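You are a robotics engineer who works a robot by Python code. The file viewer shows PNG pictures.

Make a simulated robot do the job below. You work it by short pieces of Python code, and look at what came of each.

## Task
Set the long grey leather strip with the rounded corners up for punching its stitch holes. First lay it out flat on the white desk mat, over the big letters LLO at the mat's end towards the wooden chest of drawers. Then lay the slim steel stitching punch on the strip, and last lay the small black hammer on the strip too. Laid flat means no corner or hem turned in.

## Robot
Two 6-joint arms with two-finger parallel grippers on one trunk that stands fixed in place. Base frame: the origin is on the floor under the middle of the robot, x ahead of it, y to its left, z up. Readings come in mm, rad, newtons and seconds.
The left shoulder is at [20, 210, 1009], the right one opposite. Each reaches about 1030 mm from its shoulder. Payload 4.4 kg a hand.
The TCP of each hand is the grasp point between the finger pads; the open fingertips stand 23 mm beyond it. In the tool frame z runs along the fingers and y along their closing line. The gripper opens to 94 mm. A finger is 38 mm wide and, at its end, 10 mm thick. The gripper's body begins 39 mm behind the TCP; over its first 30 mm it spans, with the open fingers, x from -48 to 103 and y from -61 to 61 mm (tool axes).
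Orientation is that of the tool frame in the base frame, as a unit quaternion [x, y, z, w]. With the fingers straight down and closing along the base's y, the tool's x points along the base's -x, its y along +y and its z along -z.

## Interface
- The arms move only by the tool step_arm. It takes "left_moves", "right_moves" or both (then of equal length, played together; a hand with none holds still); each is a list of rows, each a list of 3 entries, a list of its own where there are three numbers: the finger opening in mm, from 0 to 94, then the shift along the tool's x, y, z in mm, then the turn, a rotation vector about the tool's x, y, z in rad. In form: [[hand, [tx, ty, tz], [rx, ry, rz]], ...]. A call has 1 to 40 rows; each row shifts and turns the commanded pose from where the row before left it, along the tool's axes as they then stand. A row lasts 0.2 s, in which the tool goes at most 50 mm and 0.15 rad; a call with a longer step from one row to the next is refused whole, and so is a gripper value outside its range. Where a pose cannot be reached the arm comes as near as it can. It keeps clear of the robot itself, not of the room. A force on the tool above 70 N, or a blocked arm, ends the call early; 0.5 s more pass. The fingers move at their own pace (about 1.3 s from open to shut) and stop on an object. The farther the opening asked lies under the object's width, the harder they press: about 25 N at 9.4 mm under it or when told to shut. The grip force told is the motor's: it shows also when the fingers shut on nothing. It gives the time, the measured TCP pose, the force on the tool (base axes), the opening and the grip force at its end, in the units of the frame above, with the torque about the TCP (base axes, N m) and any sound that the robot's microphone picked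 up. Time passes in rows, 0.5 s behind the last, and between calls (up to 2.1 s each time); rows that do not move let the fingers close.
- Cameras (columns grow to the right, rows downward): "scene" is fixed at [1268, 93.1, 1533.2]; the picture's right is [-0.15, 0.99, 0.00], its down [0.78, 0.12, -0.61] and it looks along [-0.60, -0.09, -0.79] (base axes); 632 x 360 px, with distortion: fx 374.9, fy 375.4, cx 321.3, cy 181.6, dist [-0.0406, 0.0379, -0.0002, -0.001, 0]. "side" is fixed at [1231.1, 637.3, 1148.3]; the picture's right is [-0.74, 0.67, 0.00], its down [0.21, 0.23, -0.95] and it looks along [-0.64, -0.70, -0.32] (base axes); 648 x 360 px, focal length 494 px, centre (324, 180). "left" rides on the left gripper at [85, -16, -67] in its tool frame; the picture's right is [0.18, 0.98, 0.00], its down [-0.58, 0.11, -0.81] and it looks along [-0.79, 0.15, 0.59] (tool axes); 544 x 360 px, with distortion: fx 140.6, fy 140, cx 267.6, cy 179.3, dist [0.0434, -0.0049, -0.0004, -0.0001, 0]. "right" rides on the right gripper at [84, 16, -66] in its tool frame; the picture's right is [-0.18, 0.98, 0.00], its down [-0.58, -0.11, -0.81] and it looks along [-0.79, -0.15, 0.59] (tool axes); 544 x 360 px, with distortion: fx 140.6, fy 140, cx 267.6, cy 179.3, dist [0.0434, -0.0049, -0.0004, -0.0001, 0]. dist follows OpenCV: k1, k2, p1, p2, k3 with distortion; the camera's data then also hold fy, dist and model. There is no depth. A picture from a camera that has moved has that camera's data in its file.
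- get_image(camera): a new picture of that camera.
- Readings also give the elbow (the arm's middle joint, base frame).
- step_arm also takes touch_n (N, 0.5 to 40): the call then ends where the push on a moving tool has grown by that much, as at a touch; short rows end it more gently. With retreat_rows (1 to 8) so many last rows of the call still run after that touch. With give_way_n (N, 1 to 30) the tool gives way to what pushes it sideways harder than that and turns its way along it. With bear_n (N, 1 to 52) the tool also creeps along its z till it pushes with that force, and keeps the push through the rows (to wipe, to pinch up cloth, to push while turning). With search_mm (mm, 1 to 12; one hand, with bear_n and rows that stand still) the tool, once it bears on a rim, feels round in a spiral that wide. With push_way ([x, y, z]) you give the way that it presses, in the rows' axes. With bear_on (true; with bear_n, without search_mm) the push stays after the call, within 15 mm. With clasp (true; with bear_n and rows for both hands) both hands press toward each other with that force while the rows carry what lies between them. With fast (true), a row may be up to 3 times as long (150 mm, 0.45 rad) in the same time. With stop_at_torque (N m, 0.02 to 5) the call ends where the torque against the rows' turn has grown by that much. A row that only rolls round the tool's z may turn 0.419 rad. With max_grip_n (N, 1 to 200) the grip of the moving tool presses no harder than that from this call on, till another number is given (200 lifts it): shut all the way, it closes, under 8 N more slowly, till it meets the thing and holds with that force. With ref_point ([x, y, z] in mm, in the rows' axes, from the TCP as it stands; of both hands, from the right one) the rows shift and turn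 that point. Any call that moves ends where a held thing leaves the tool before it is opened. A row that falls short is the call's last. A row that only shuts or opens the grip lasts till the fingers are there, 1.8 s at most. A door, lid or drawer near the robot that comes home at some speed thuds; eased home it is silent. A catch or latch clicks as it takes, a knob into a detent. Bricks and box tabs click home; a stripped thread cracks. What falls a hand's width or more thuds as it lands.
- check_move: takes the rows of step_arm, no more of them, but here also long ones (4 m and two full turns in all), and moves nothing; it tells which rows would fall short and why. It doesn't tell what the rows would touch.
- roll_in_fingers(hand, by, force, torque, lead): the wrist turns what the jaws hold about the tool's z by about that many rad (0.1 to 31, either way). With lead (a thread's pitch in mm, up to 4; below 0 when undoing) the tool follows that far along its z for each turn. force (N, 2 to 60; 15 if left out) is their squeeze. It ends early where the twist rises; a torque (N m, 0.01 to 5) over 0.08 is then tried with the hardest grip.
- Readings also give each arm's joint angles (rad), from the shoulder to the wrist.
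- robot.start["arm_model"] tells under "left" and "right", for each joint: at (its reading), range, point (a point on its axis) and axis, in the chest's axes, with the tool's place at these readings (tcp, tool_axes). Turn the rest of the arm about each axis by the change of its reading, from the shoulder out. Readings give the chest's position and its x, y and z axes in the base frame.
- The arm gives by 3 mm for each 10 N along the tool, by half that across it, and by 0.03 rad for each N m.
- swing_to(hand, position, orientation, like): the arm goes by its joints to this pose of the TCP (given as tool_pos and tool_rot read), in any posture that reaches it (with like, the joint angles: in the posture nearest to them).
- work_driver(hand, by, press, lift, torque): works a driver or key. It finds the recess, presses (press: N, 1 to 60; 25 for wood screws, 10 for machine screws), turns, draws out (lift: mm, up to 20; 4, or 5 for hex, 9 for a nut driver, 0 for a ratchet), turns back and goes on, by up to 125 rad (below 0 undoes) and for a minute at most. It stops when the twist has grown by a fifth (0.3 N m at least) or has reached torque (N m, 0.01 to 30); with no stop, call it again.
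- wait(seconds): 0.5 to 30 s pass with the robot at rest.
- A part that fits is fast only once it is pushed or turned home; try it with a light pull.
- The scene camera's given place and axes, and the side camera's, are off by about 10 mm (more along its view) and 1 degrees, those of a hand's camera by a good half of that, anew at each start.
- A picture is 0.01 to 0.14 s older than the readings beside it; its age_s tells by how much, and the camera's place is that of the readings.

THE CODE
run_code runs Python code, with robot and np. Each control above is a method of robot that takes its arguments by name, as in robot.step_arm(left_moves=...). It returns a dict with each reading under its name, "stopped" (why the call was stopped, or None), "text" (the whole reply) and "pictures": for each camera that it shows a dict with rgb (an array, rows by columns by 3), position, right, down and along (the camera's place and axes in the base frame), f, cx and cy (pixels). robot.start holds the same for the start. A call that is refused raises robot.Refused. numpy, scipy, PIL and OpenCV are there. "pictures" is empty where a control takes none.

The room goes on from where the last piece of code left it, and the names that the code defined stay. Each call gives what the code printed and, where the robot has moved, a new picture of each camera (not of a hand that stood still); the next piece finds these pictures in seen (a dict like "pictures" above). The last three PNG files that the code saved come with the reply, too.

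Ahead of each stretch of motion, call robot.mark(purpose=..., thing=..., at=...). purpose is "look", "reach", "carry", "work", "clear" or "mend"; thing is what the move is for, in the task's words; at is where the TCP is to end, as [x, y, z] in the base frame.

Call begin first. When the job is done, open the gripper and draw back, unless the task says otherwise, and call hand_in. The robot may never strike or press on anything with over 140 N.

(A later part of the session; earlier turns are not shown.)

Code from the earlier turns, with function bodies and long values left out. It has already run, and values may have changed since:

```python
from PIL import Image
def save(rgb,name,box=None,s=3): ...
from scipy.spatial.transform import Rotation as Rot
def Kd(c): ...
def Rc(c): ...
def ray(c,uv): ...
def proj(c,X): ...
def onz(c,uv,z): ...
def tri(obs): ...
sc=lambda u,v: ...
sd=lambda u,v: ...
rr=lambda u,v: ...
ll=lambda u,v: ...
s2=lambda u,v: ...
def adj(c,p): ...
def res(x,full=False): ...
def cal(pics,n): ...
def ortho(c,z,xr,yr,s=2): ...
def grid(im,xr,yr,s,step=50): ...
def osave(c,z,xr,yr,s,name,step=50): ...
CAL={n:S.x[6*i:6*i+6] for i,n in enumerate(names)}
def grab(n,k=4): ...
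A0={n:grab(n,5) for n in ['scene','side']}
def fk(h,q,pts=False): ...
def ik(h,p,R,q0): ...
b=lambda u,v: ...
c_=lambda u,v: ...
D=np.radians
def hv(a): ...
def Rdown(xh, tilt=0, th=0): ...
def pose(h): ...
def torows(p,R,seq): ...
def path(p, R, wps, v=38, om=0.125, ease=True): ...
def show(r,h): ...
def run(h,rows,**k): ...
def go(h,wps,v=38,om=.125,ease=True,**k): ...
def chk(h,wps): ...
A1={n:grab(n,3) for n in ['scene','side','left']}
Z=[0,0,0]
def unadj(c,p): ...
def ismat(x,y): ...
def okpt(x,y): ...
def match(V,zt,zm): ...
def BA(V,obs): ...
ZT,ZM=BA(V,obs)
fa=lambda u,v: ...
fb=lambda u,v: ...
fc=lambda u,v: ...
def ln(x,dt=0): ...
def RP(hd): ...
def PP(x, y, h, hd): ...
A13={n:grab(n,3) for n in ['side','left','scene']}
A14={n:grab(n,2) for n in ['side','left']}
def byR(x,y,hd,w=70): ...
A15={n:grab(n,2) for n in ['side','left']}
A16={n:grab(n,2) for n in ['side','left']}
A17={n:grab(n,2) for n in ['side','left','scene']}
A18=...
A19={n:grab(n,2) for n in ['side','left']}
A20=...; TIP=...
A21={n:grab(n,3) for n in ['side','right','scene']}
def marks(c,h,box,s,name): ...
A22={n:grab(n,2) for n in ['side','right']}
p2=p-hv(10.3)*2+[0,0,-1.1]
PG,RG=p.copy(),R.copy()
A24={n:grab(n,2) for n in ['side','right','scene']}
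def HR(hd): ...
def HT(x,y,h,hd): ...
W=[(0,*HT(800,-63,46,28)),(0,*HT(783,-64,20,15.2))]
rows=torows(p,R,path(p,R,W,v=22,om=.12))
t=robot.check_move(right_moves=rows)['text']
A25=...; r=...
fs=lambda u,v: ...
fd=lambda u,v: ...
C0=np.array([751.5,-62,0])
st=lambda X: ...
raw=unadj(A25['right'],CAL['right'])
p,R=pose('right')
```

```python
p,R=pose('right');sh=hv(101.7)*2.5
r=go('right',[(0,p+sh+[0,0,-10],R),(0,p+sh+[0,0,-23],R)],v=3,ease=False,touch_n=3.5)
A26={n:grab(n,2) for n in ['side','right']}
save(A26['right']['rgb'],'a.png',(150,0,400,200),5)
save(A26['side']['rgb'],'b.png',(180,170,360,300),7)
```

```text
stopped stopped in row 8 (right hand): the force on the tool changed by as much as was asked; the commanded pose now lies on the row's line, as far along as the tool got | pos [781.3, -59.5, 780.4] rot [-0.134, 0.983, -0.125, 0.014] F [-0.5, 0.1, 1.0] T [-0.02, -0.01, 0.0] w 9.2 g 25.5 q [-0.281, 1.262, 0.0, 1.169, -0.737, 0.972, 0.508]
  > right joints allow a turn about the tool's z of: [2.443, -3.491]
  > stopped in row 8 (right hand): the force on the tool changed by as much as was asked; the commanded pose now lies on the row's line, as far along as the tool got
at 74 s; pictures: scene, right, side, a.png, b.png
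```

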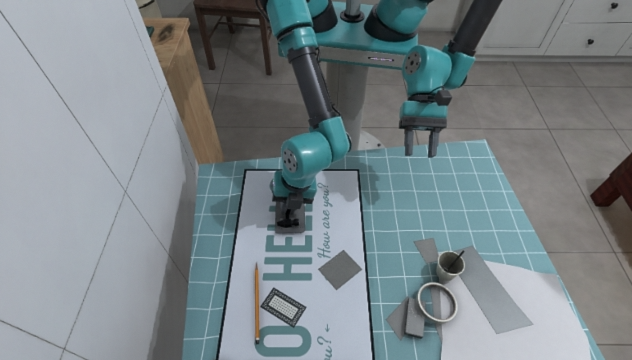

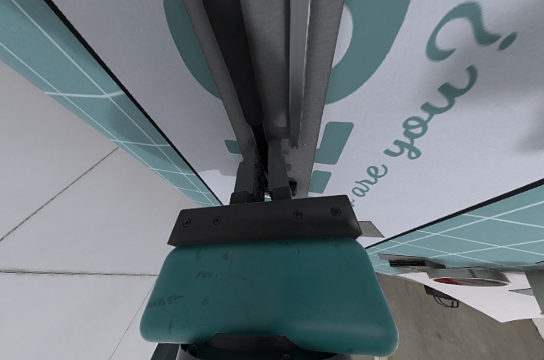

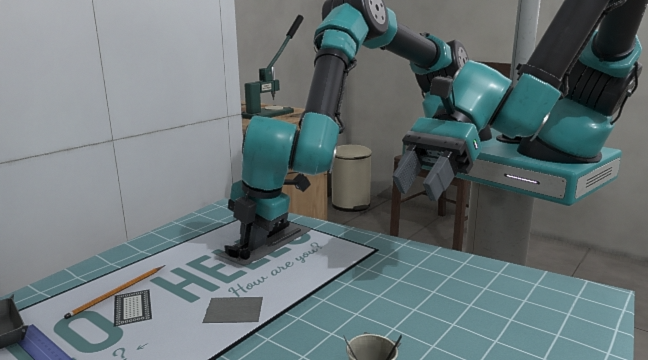

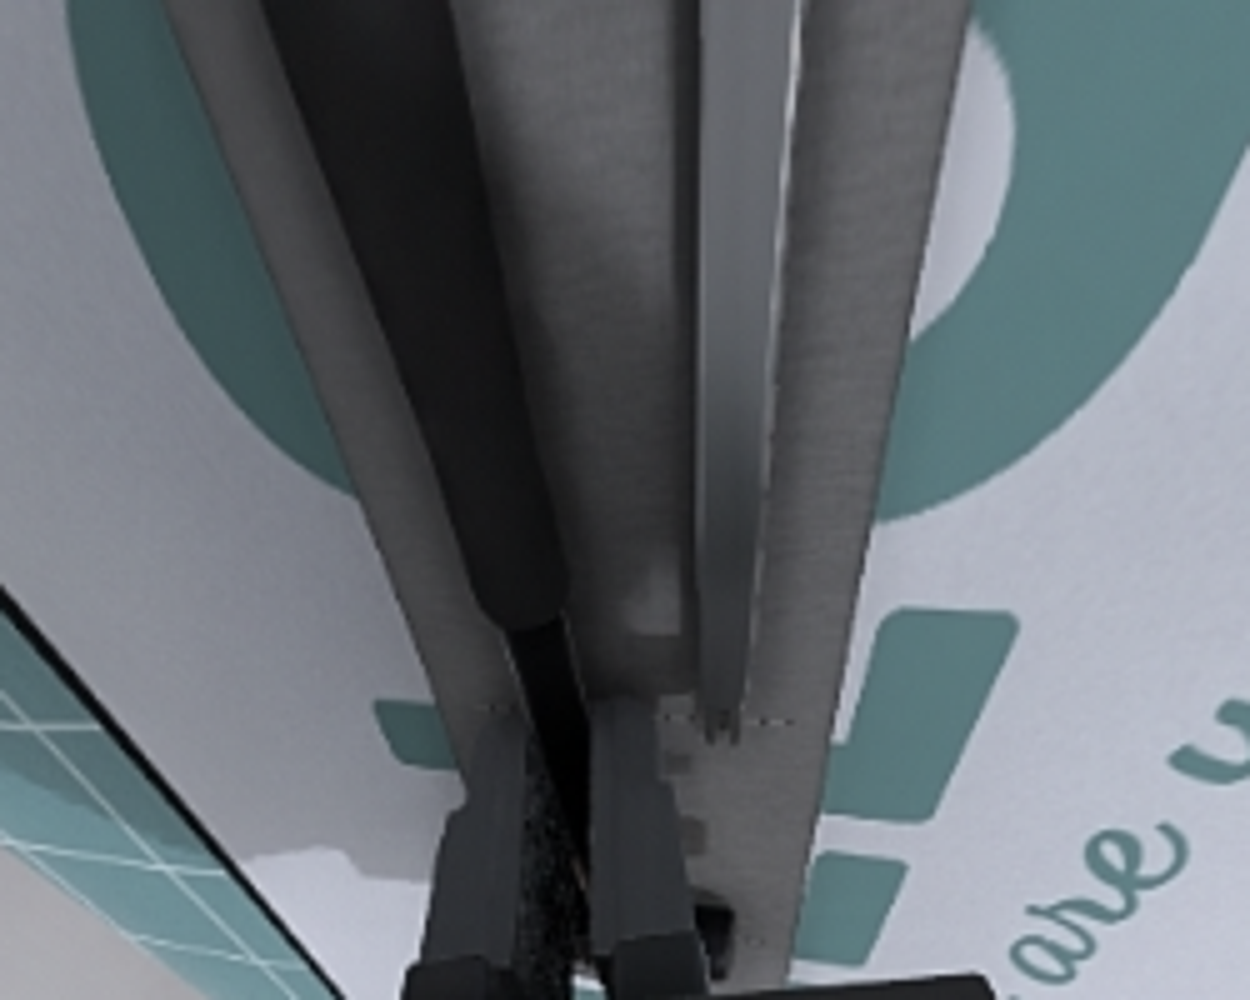

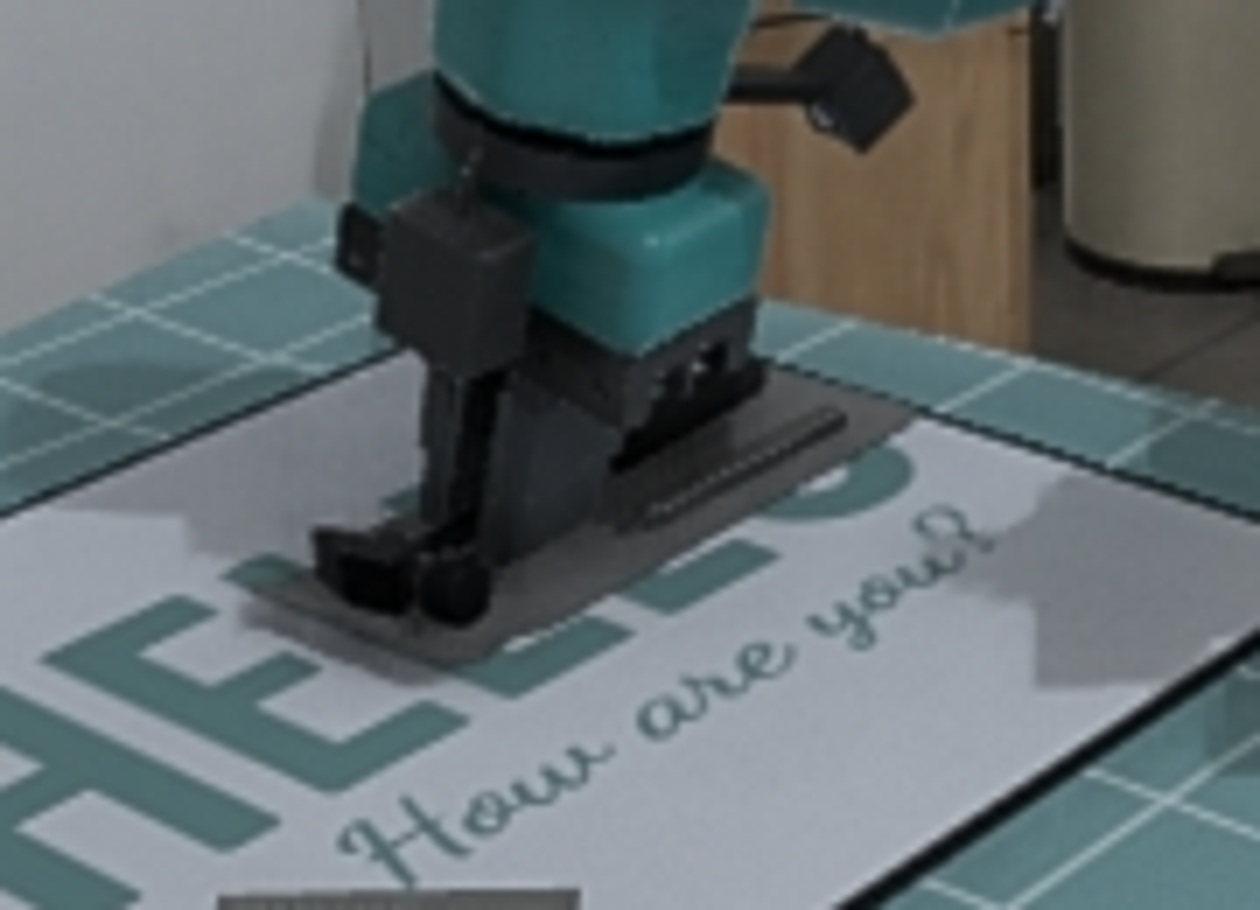

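```python
A26={n:grab(n,3) for n in ['side','scene']}
save(A26['side']['rgb'],'b.png',(200,225,280,285),14)
save(A26['scene']['rgb'],'c.png',(260,195,320,245),16)
```

```text
at 74 s; pictures: b.png, c.png
```

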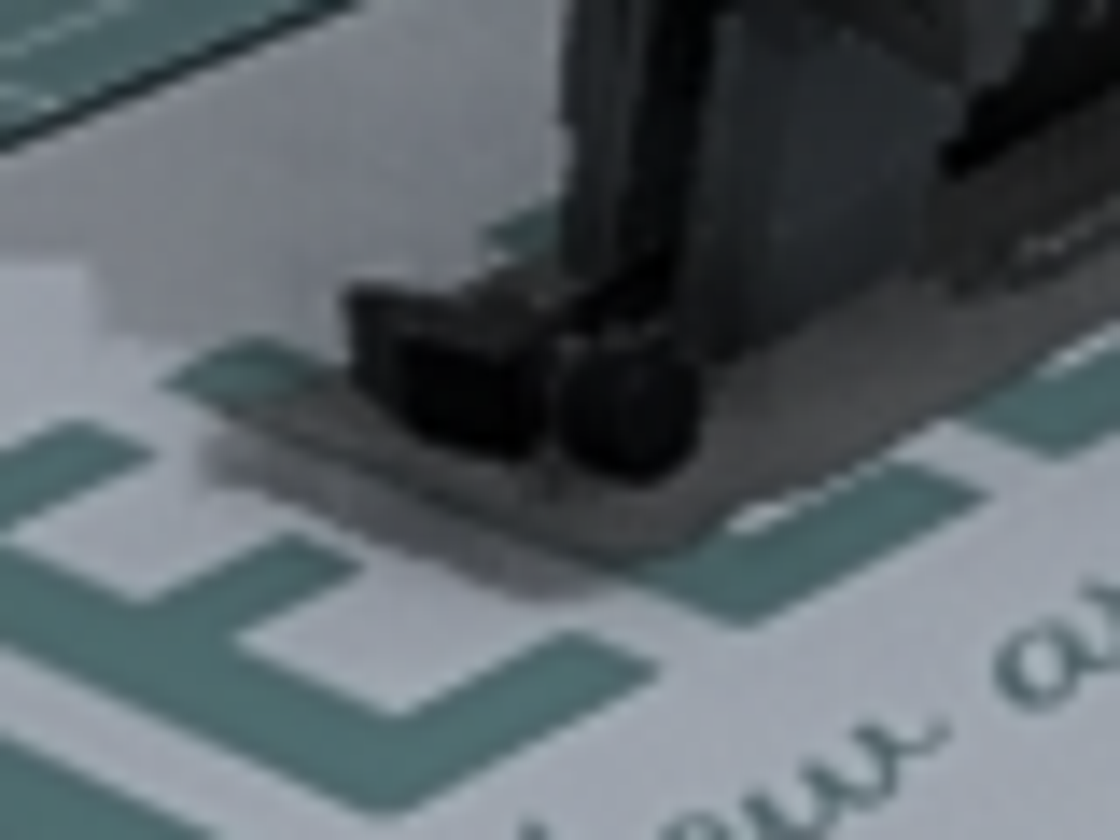

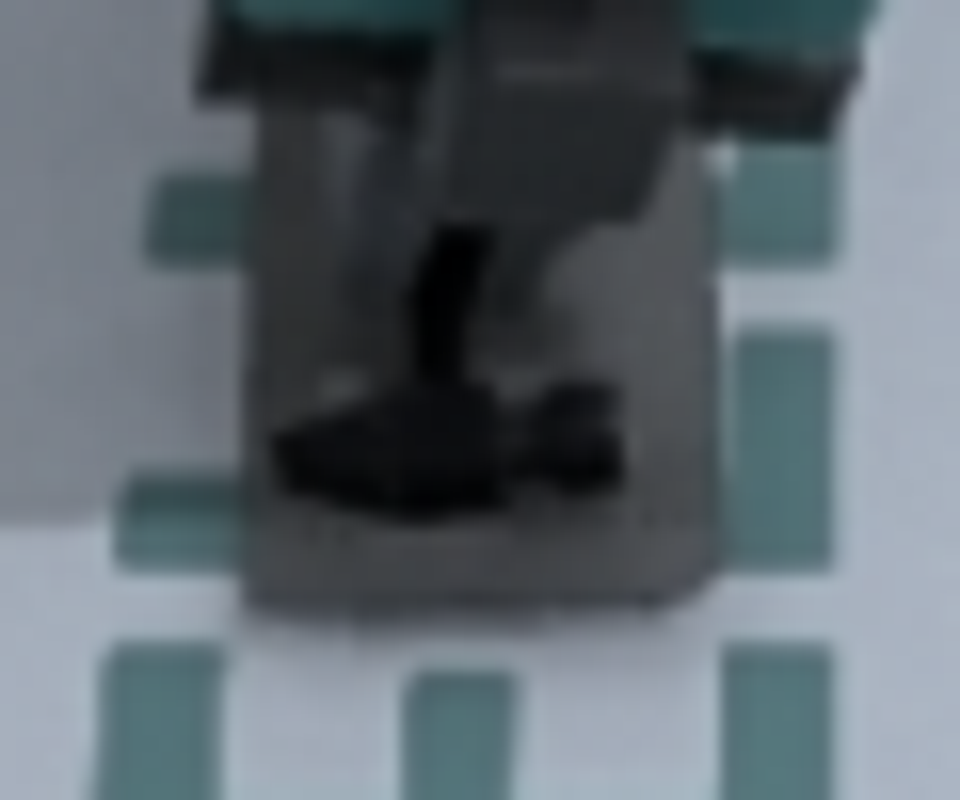

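```python
p,R=pose('right');u=hv(11.7);t_=hv(101.7)
robot.mark(purpose='carry',thing='small black hammer',at=[round(float(v)) for v in p+u*10.5+t_])
r=go('right',[(0,p+u*1+[0,0,5.5],R),(0,p+u*5+t_*.5+[0,0,7],R),(0,p+u*10+t_+[0,0,5.5],R),(0,p+u*10.5+t_+[0,0,-2.5],R)],v=3,ease=False,touch_n=3.5)
A27={n:grab(n,3) for n in ['side','scene']}
save(A27['side']['rgb'],'b.png',(200,225,280,285),14)
save(A27['scene']['rgb'],'c.png',(260,195,320,245),16)
```

```text
stopped stopped in row 8 (right hand): the force on the tool changed by as much as was asked; the commanded pose now lies on the row's line, as far along as the tool got | pos [790.8, -56.0, 780.7] rot [-0.134, 0.983, -0.126, 0.014] F [-0.2, 0.4, 0.9] T [0.03, -0.01, 0.03] w 9.2 g 25.2 q [-0.283, 1.292, 0.0, 1.101, -0.717, 1.002, 0.476]
  > right joints allow a turn about the tool's z of: [2.443, -3.491]
  > stopped in row 8 (right hand): the force on the tool changed by as much as was asked; the commanded pose now lies on the row's line, as far along as the tool got
at 76 s; pictures: scene, right, side, b.png, c.png
```

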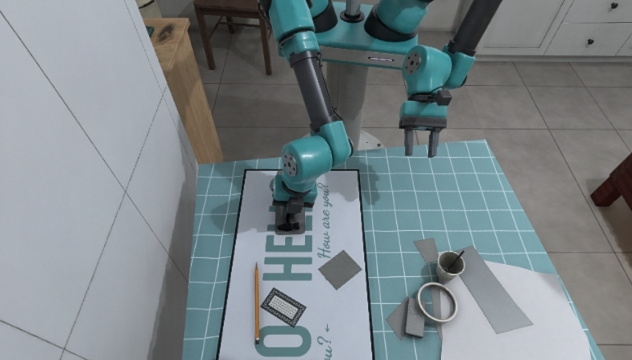

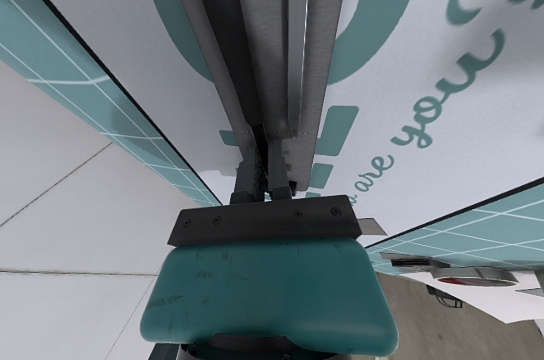

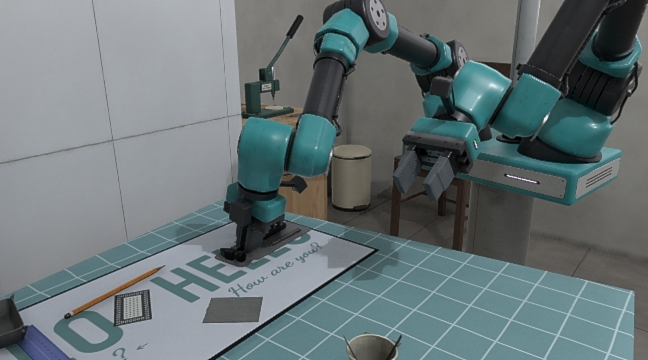

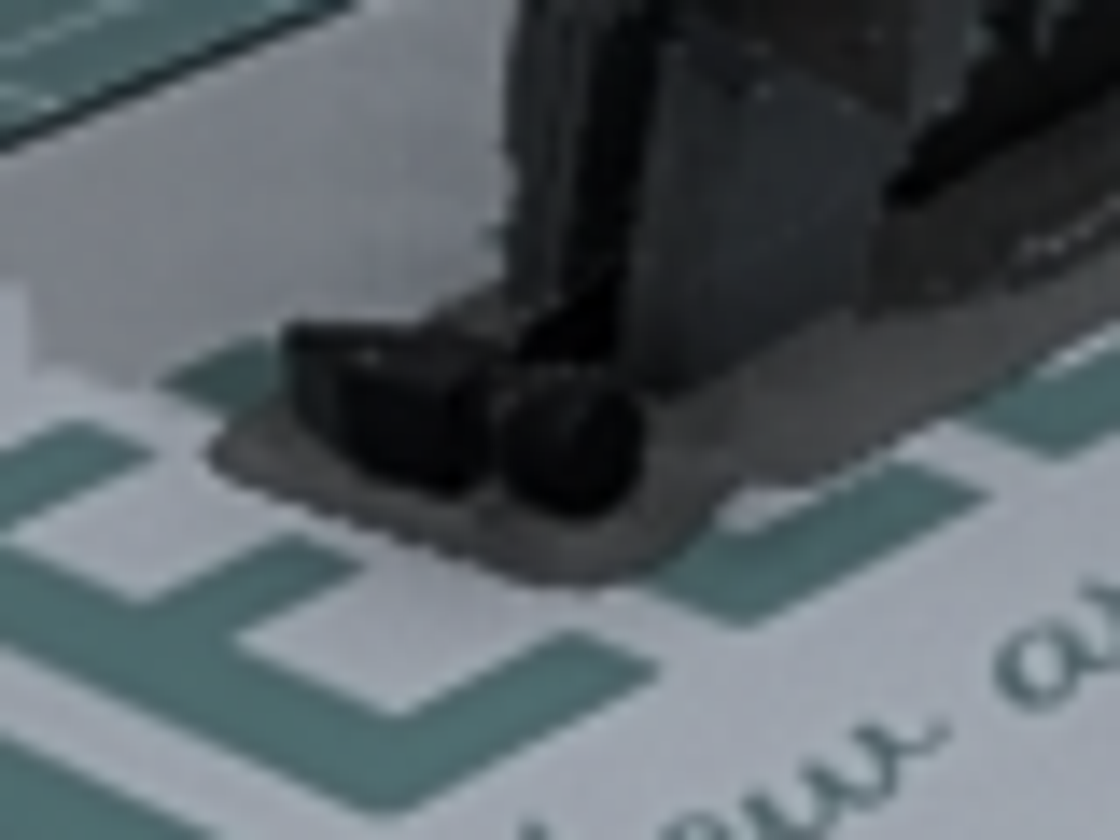

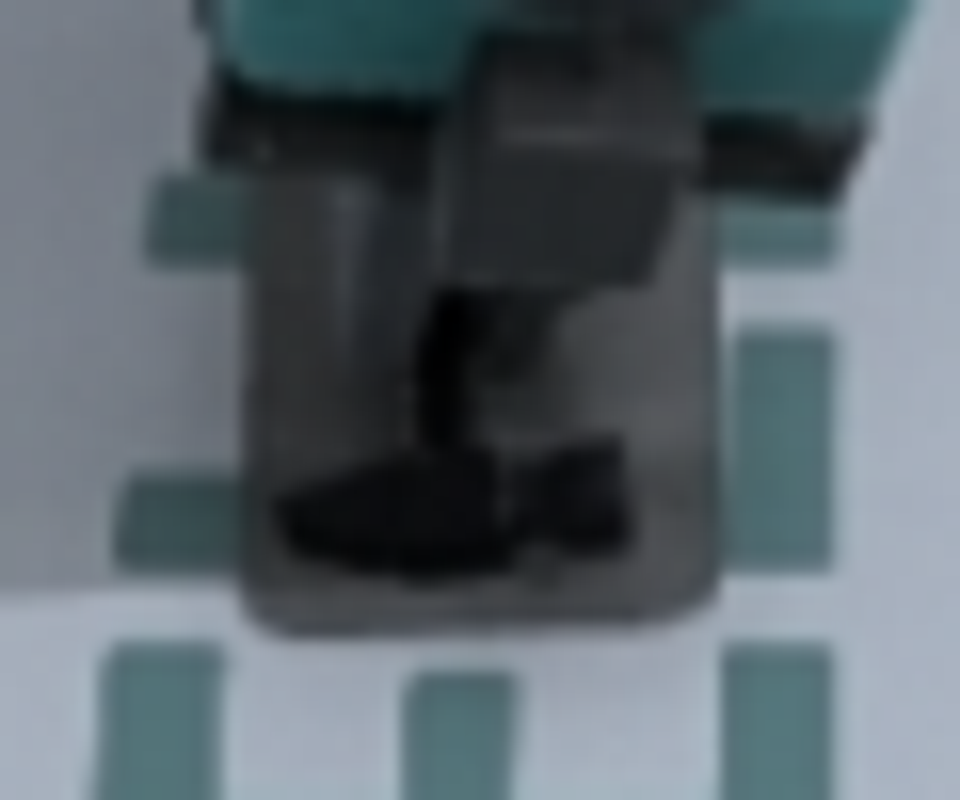

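```python
p,R=pose('right');z=R[:,2]
robot.mark(purpose='clear',thing='small black hammer',at=[720,-75,925])
seq=[(17,p-z*.5,R),(17,p-z*1.2,R),(17,p-z*2,R),(17,p-z*8,R),(17,p-z*20,R)]
seq+=path(seq[-1][1],R,[(60,p-z*55,R),(60,[720,-75,925],R)],v=30)
rows=torows(p,R,seq);t=robot.check_move(right_moves=rows)['text'];print(t)
if 'every row' in t:
    r=run('right',rows)
    A28={n:grab(n,3) for n in ['side','scene','right','left']}
    save(A28['side']['rgb'],'b.png',(180,190,360,290),7)
    osave(A28['scene'],ZM+2,(620,960),(-200,50),4,'c.png')
    a=A28['scene']['rgb'];b0=A0['scene']['rgb'];a=a*b0[250:].mean((0,1))/a[250:].mean((0,1))
    save(np.clip(np.abs(a-b0)*3,0,255),'a.png',(170,130,600,360),3)
```

```text
every row is in reach
stopped None | pos [720.1, -74.6, 923.1] rot [-0.134, 0.983, -0.126, 0.014] F [0.4, -0.3, -0.1] T [-0.02, -0.02, 0.02] w 59.4 g 0.1 q [-0.354, 0.949, 0.0, 1.463, -0.698, 1.018, 0.534]
  > right joints allow a turn about the tool's z of: [2.443, -3.491]
at 79 s; pictures: scene, right, side, b.png, c.png, a.png
```

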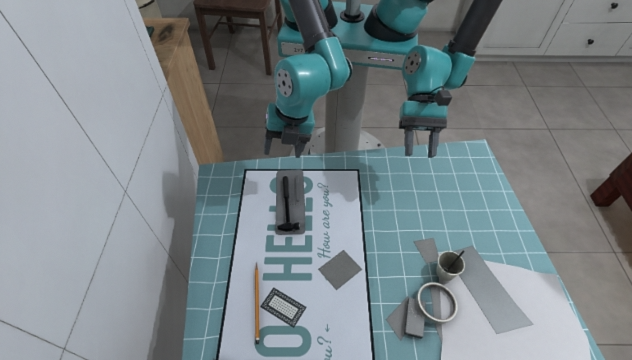

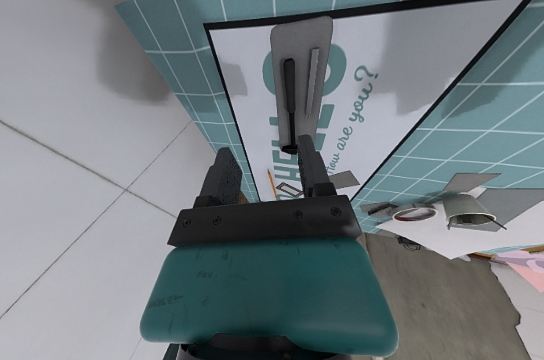

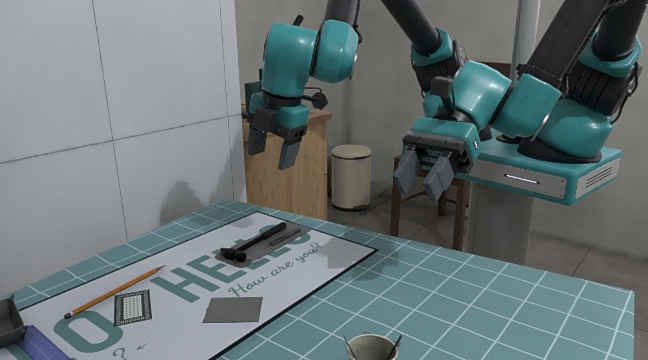

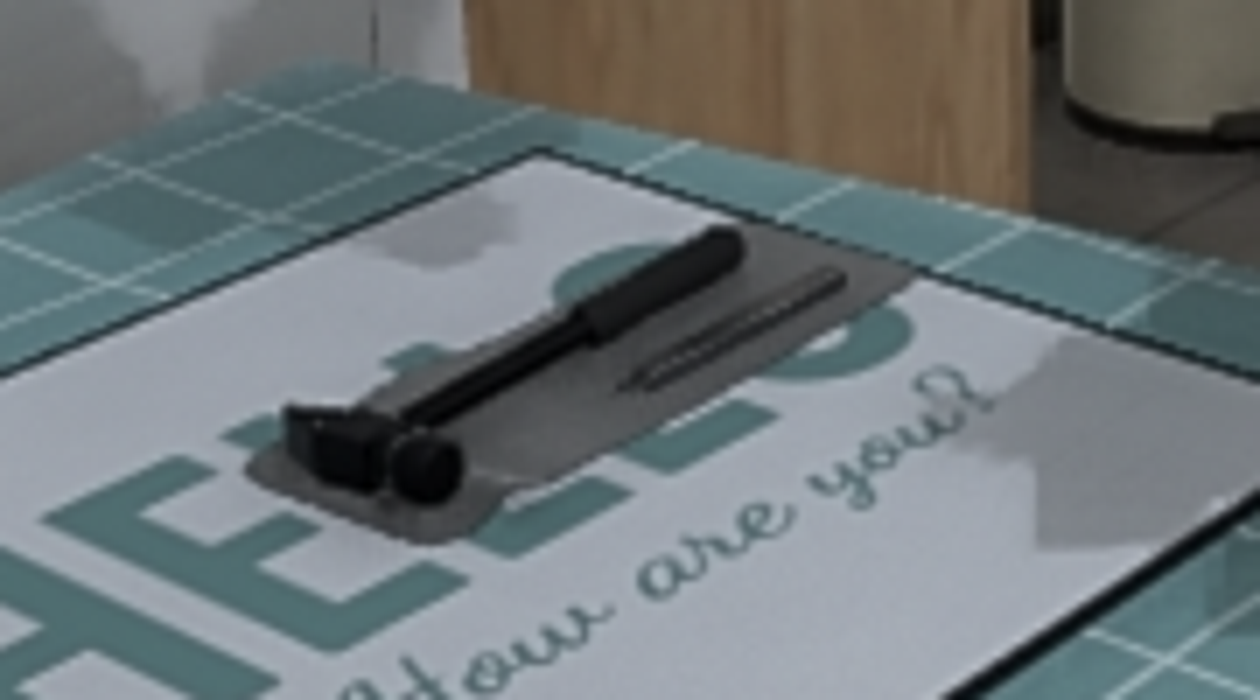

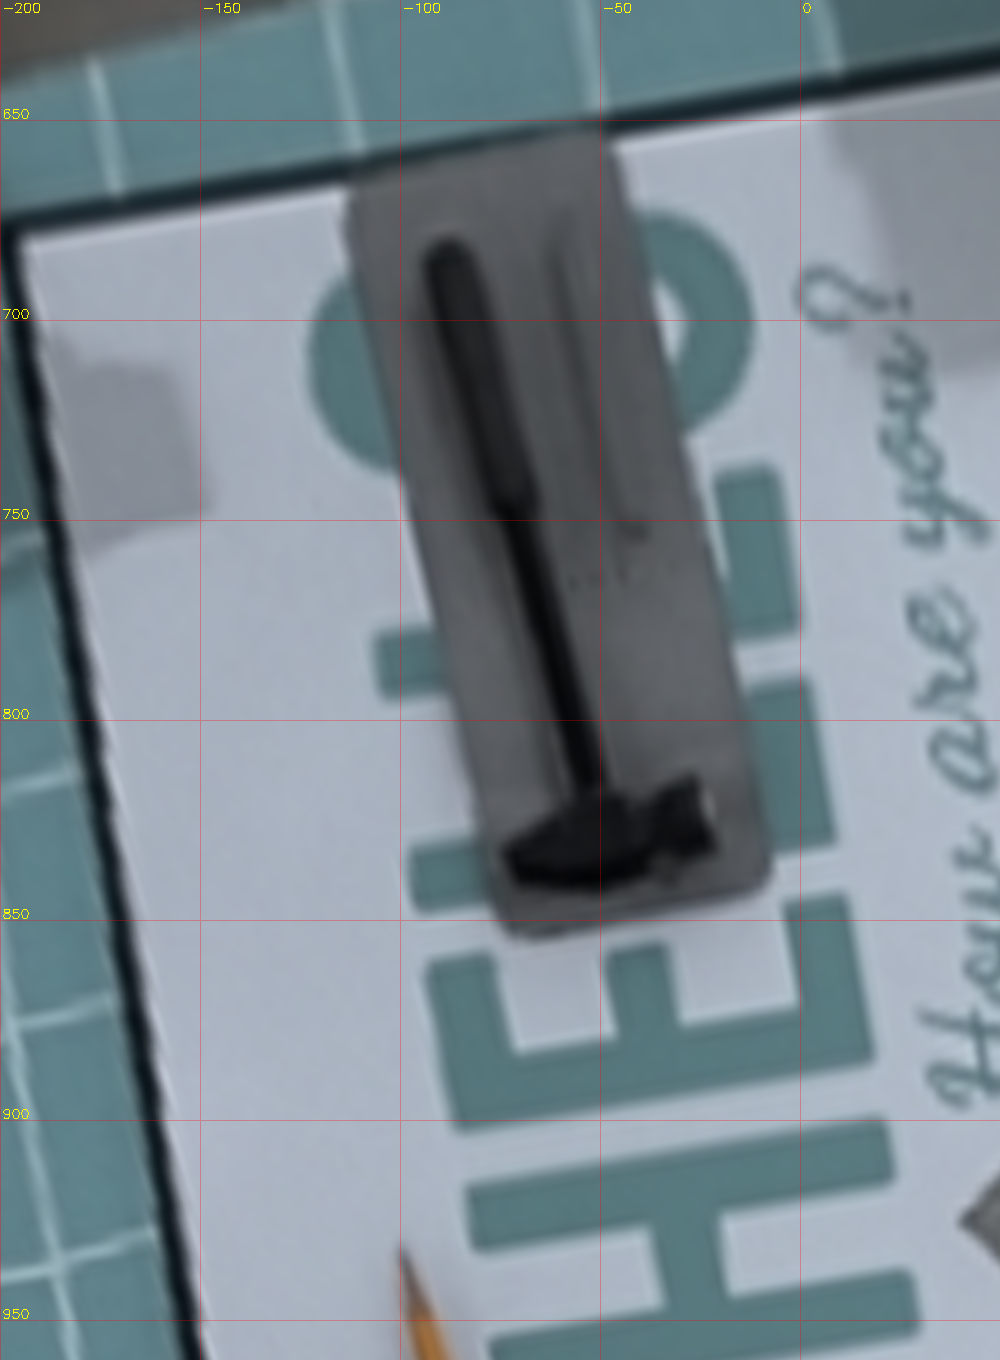

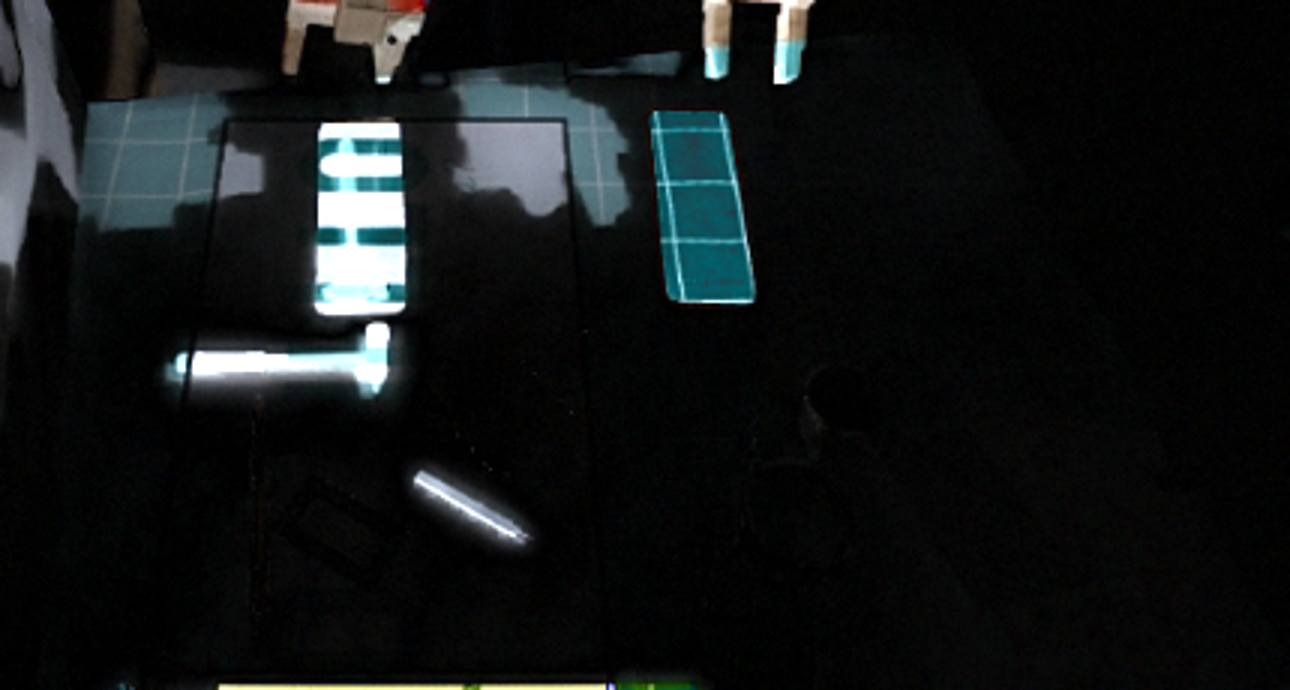

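```python
a=A28['side']['rgb'];b0=A0['side']['rgb'];a=a*b0[300:].mean((0,1))/a[300:].mean((0,1))
save(np.vstack([b0[270:,:330],a[270:,:330],np.clip(np.abs(a-b0)*3,0,255)[270:,:330]]).clip(0,255),'a.png',None,4)
save(np.vstack([x['scene']['rgb'][345:,200:420] for x in (A0,A1,A13,A28)]),'b.png',None,6)
save(A28['right']['rgb'],'c.png',(220,0,390,180),6)
```

```text
at 79 s; pictures: a.png, b.png, c.png
```

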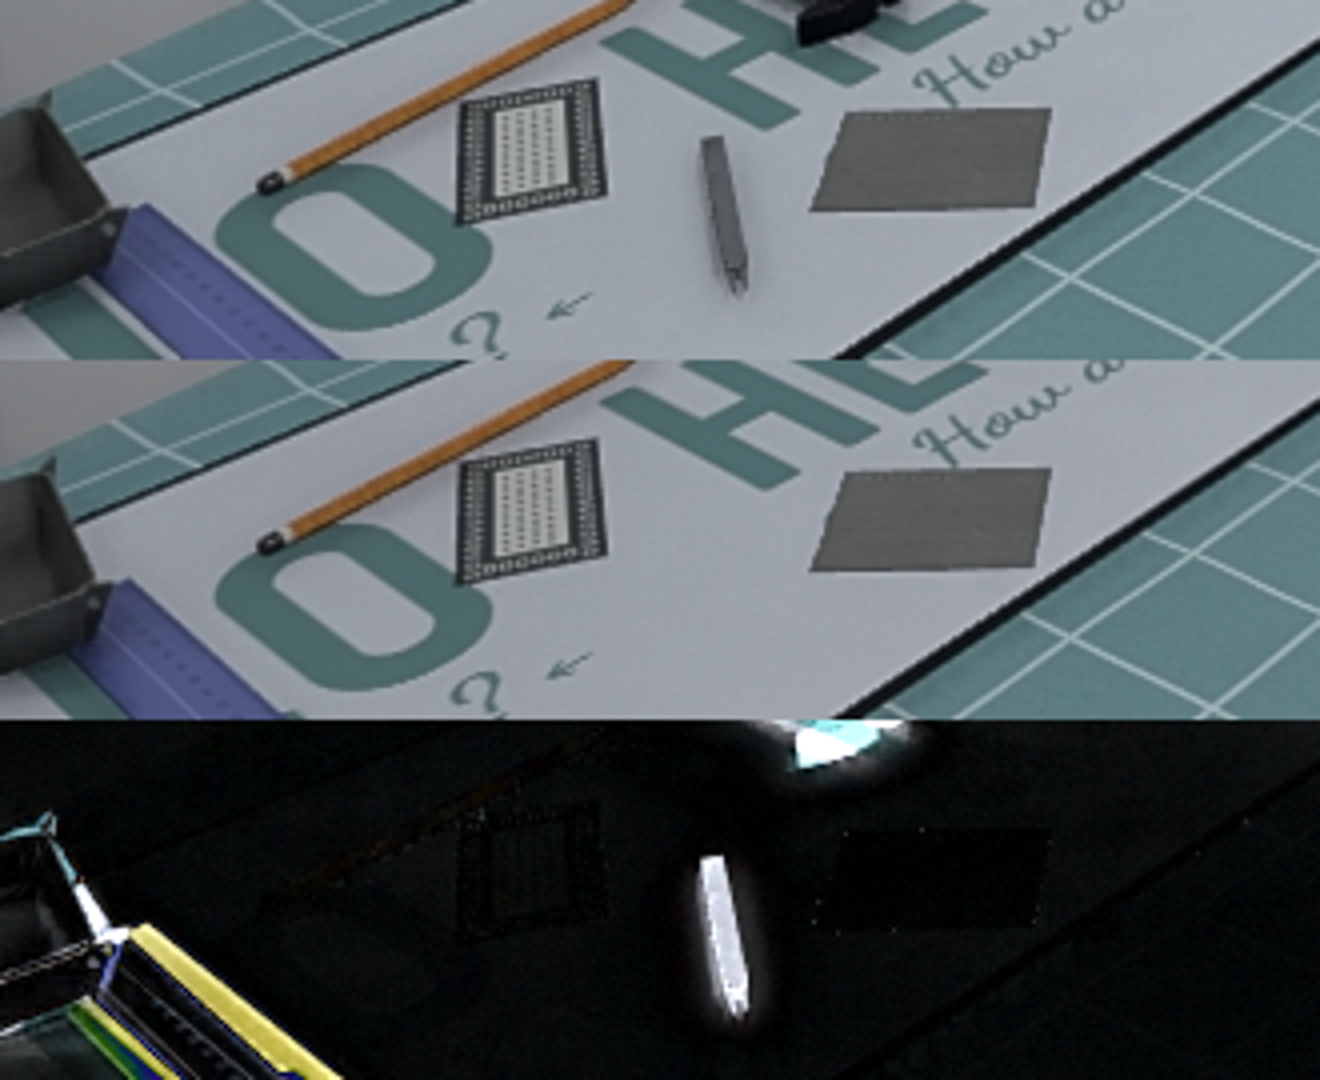

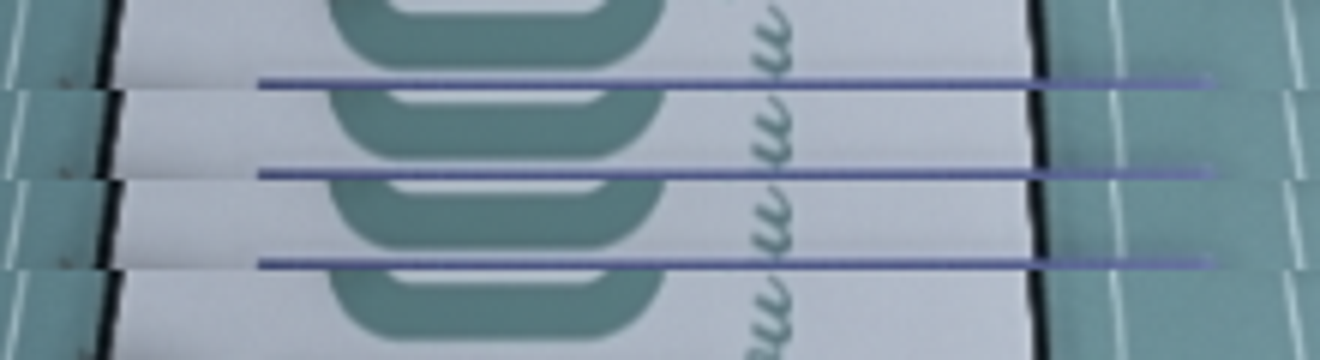

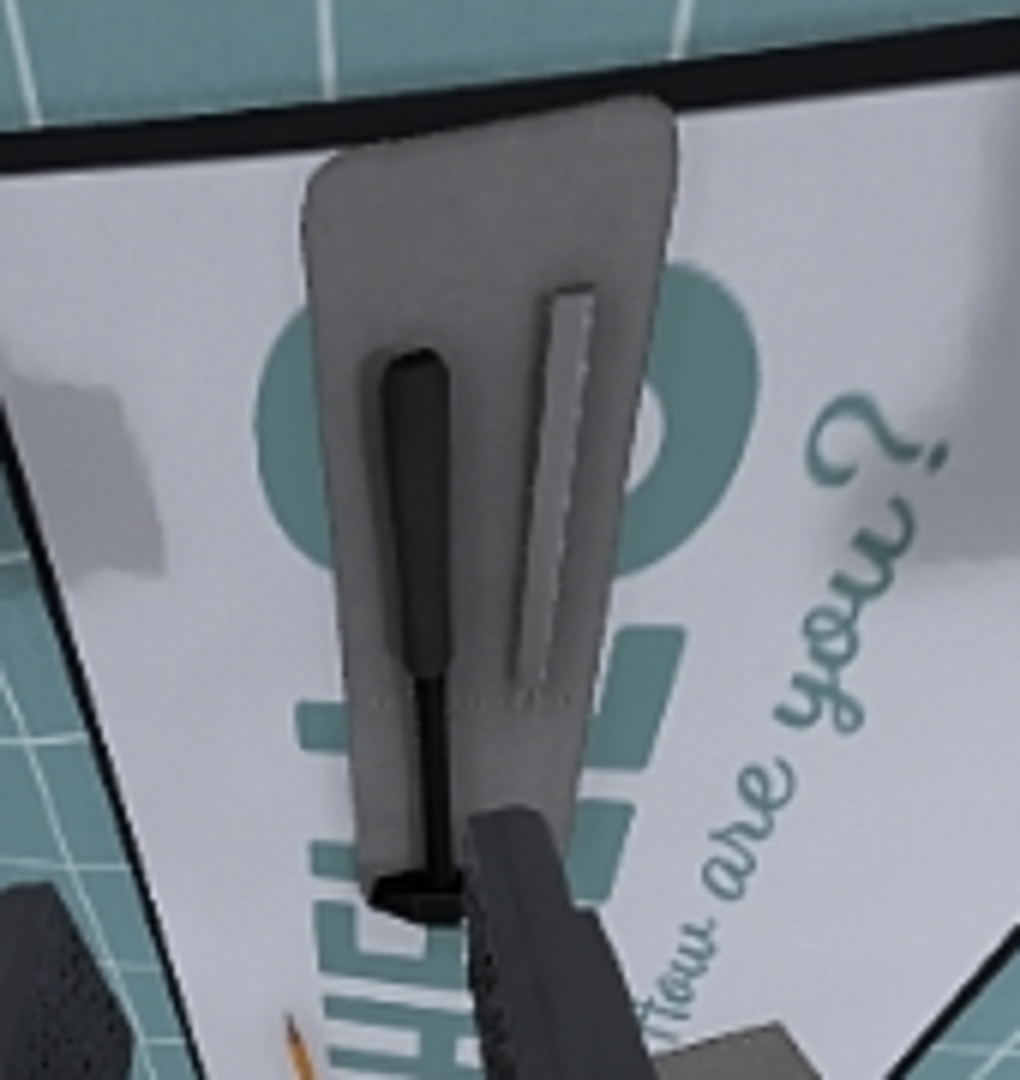

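```python
L=[('A0',A0),('A13',A13),('A14',A14),('A15',A15),('A16',A16),('A17',A17),('A18',A18),('A19',A19),('A20',A20),('A21',A21),('A22',A22),('A24',A24),('A25',A25),('A26',A26),('A27',A27),('A28',A28)]
for n,x in L:
    im=x['side']['rgb'][315:,:100];m=(im[...,2]-im[...,1]>25)
    vv,uu=np.nonzero(m);print(n,m.sum(),uu.mean().round(1),vv.mean().round(1))
A29={'left':grab('left',3),'right':grab('right',3)}
xr,yr=(980,1280),(-230,260)
Image.fromarray(np.vstack([grid(ortho(x['left'],754,xr,yr,1.6),xr,yr,1.6) for x in (A13,A17)])).save('a.png')
Image.fromarray(np.vstack([grid(ortho(x['side'],754,xr,yr,1.6),xr,yr,1.6) for x in (A0,A28)])).save('b.png')
save(A21['right']['rgb'],'c.png',(0,30,260,230),5)
```

```text
A0 1117 49.7 29.3
A13 1111 49.8 29.3
A14 1092 48.4 29.5
A15 1046 47.0 29.9
A16 984 44.5 30.5
A17 984 44.3 30.5
A18 982 44.3 30.5
A19 967 43.6 30.6
A20 961 43.5 30.7
A21 958 43.5 30.7
A22 954 42.9 30.8
A24 934 42.2 31.1
A25 933 42.2 31.1
A26 928 42.1 31.2
A27 912 41.1 31.4
A28 911 41.1 31.4
at 79 s; pictures: a.png, b.png, c.png
```

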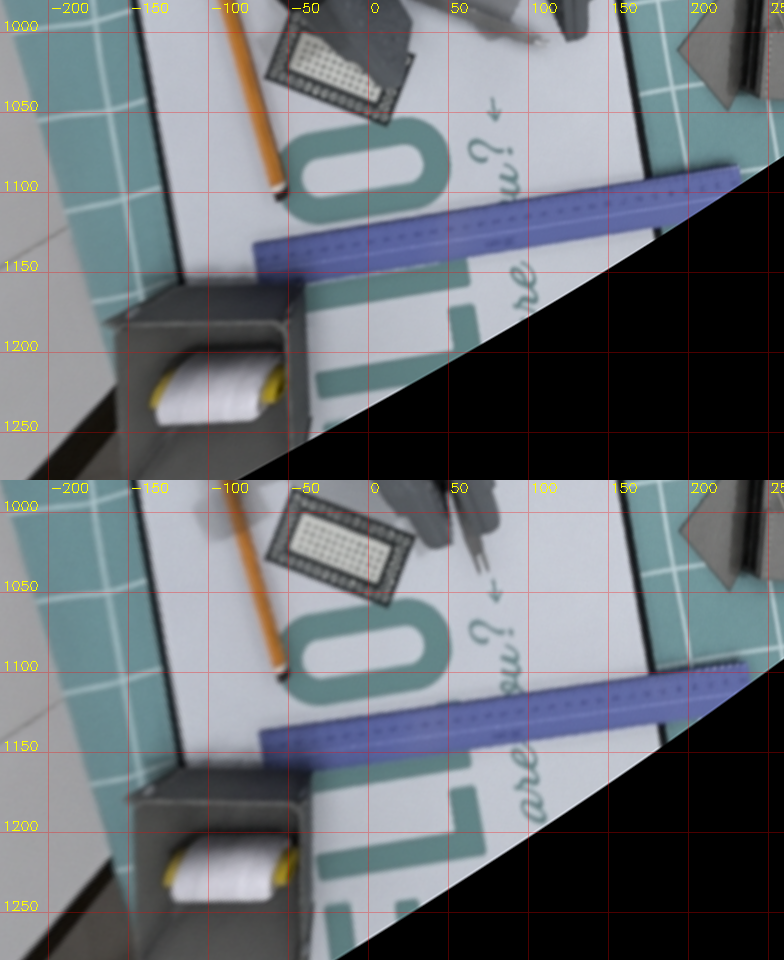

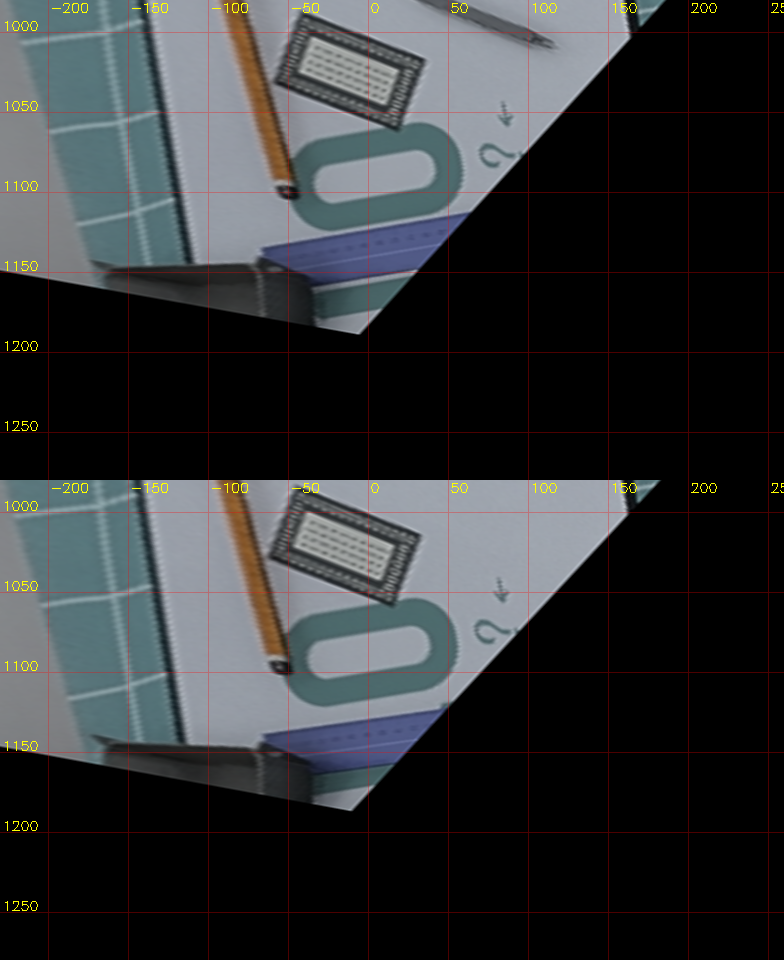

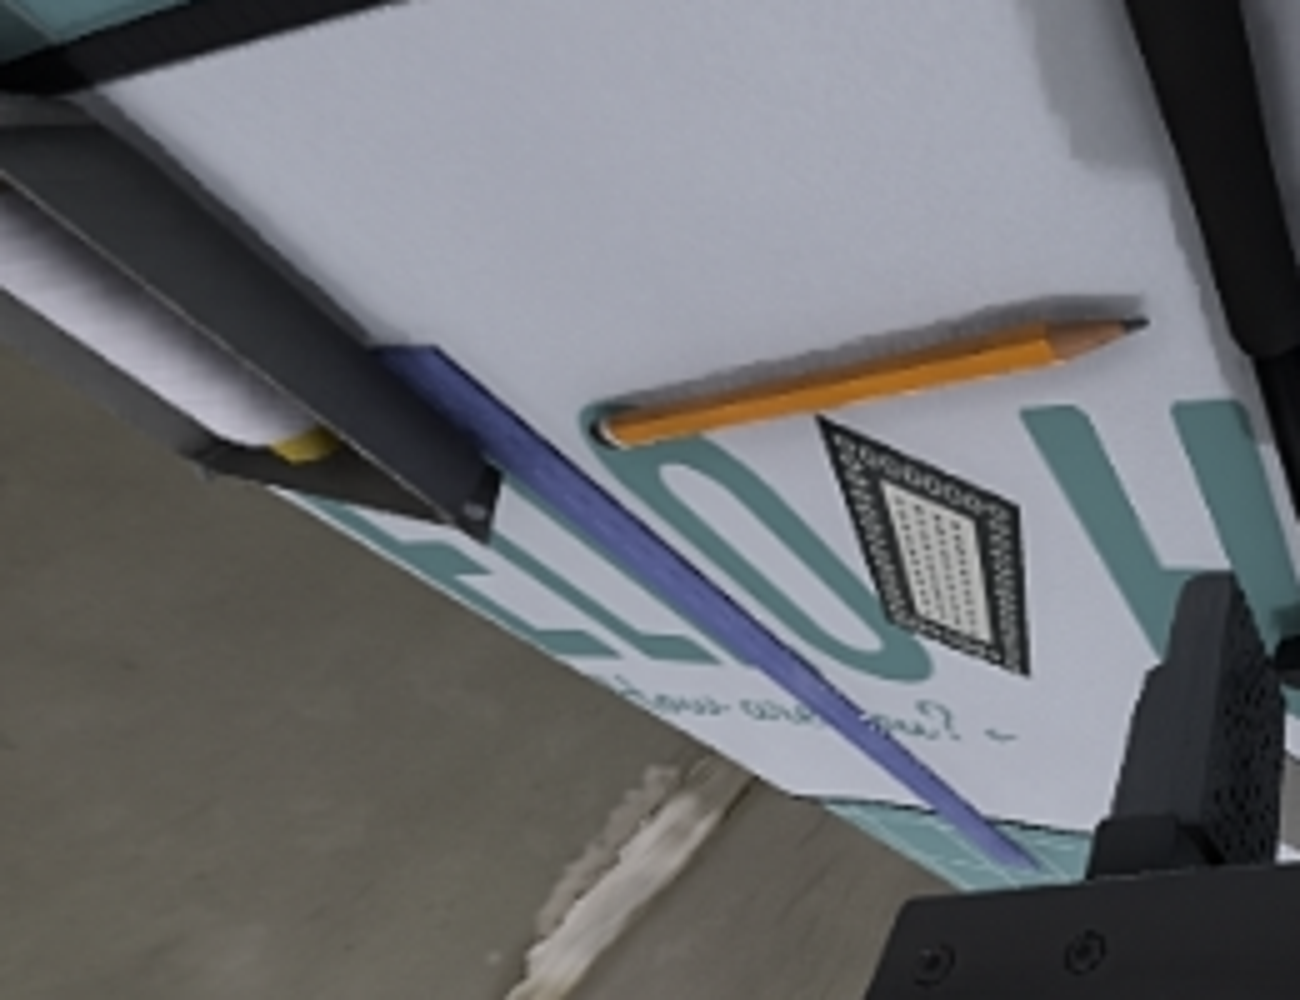

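Request:
hand_in()

```text
Handed in.
```

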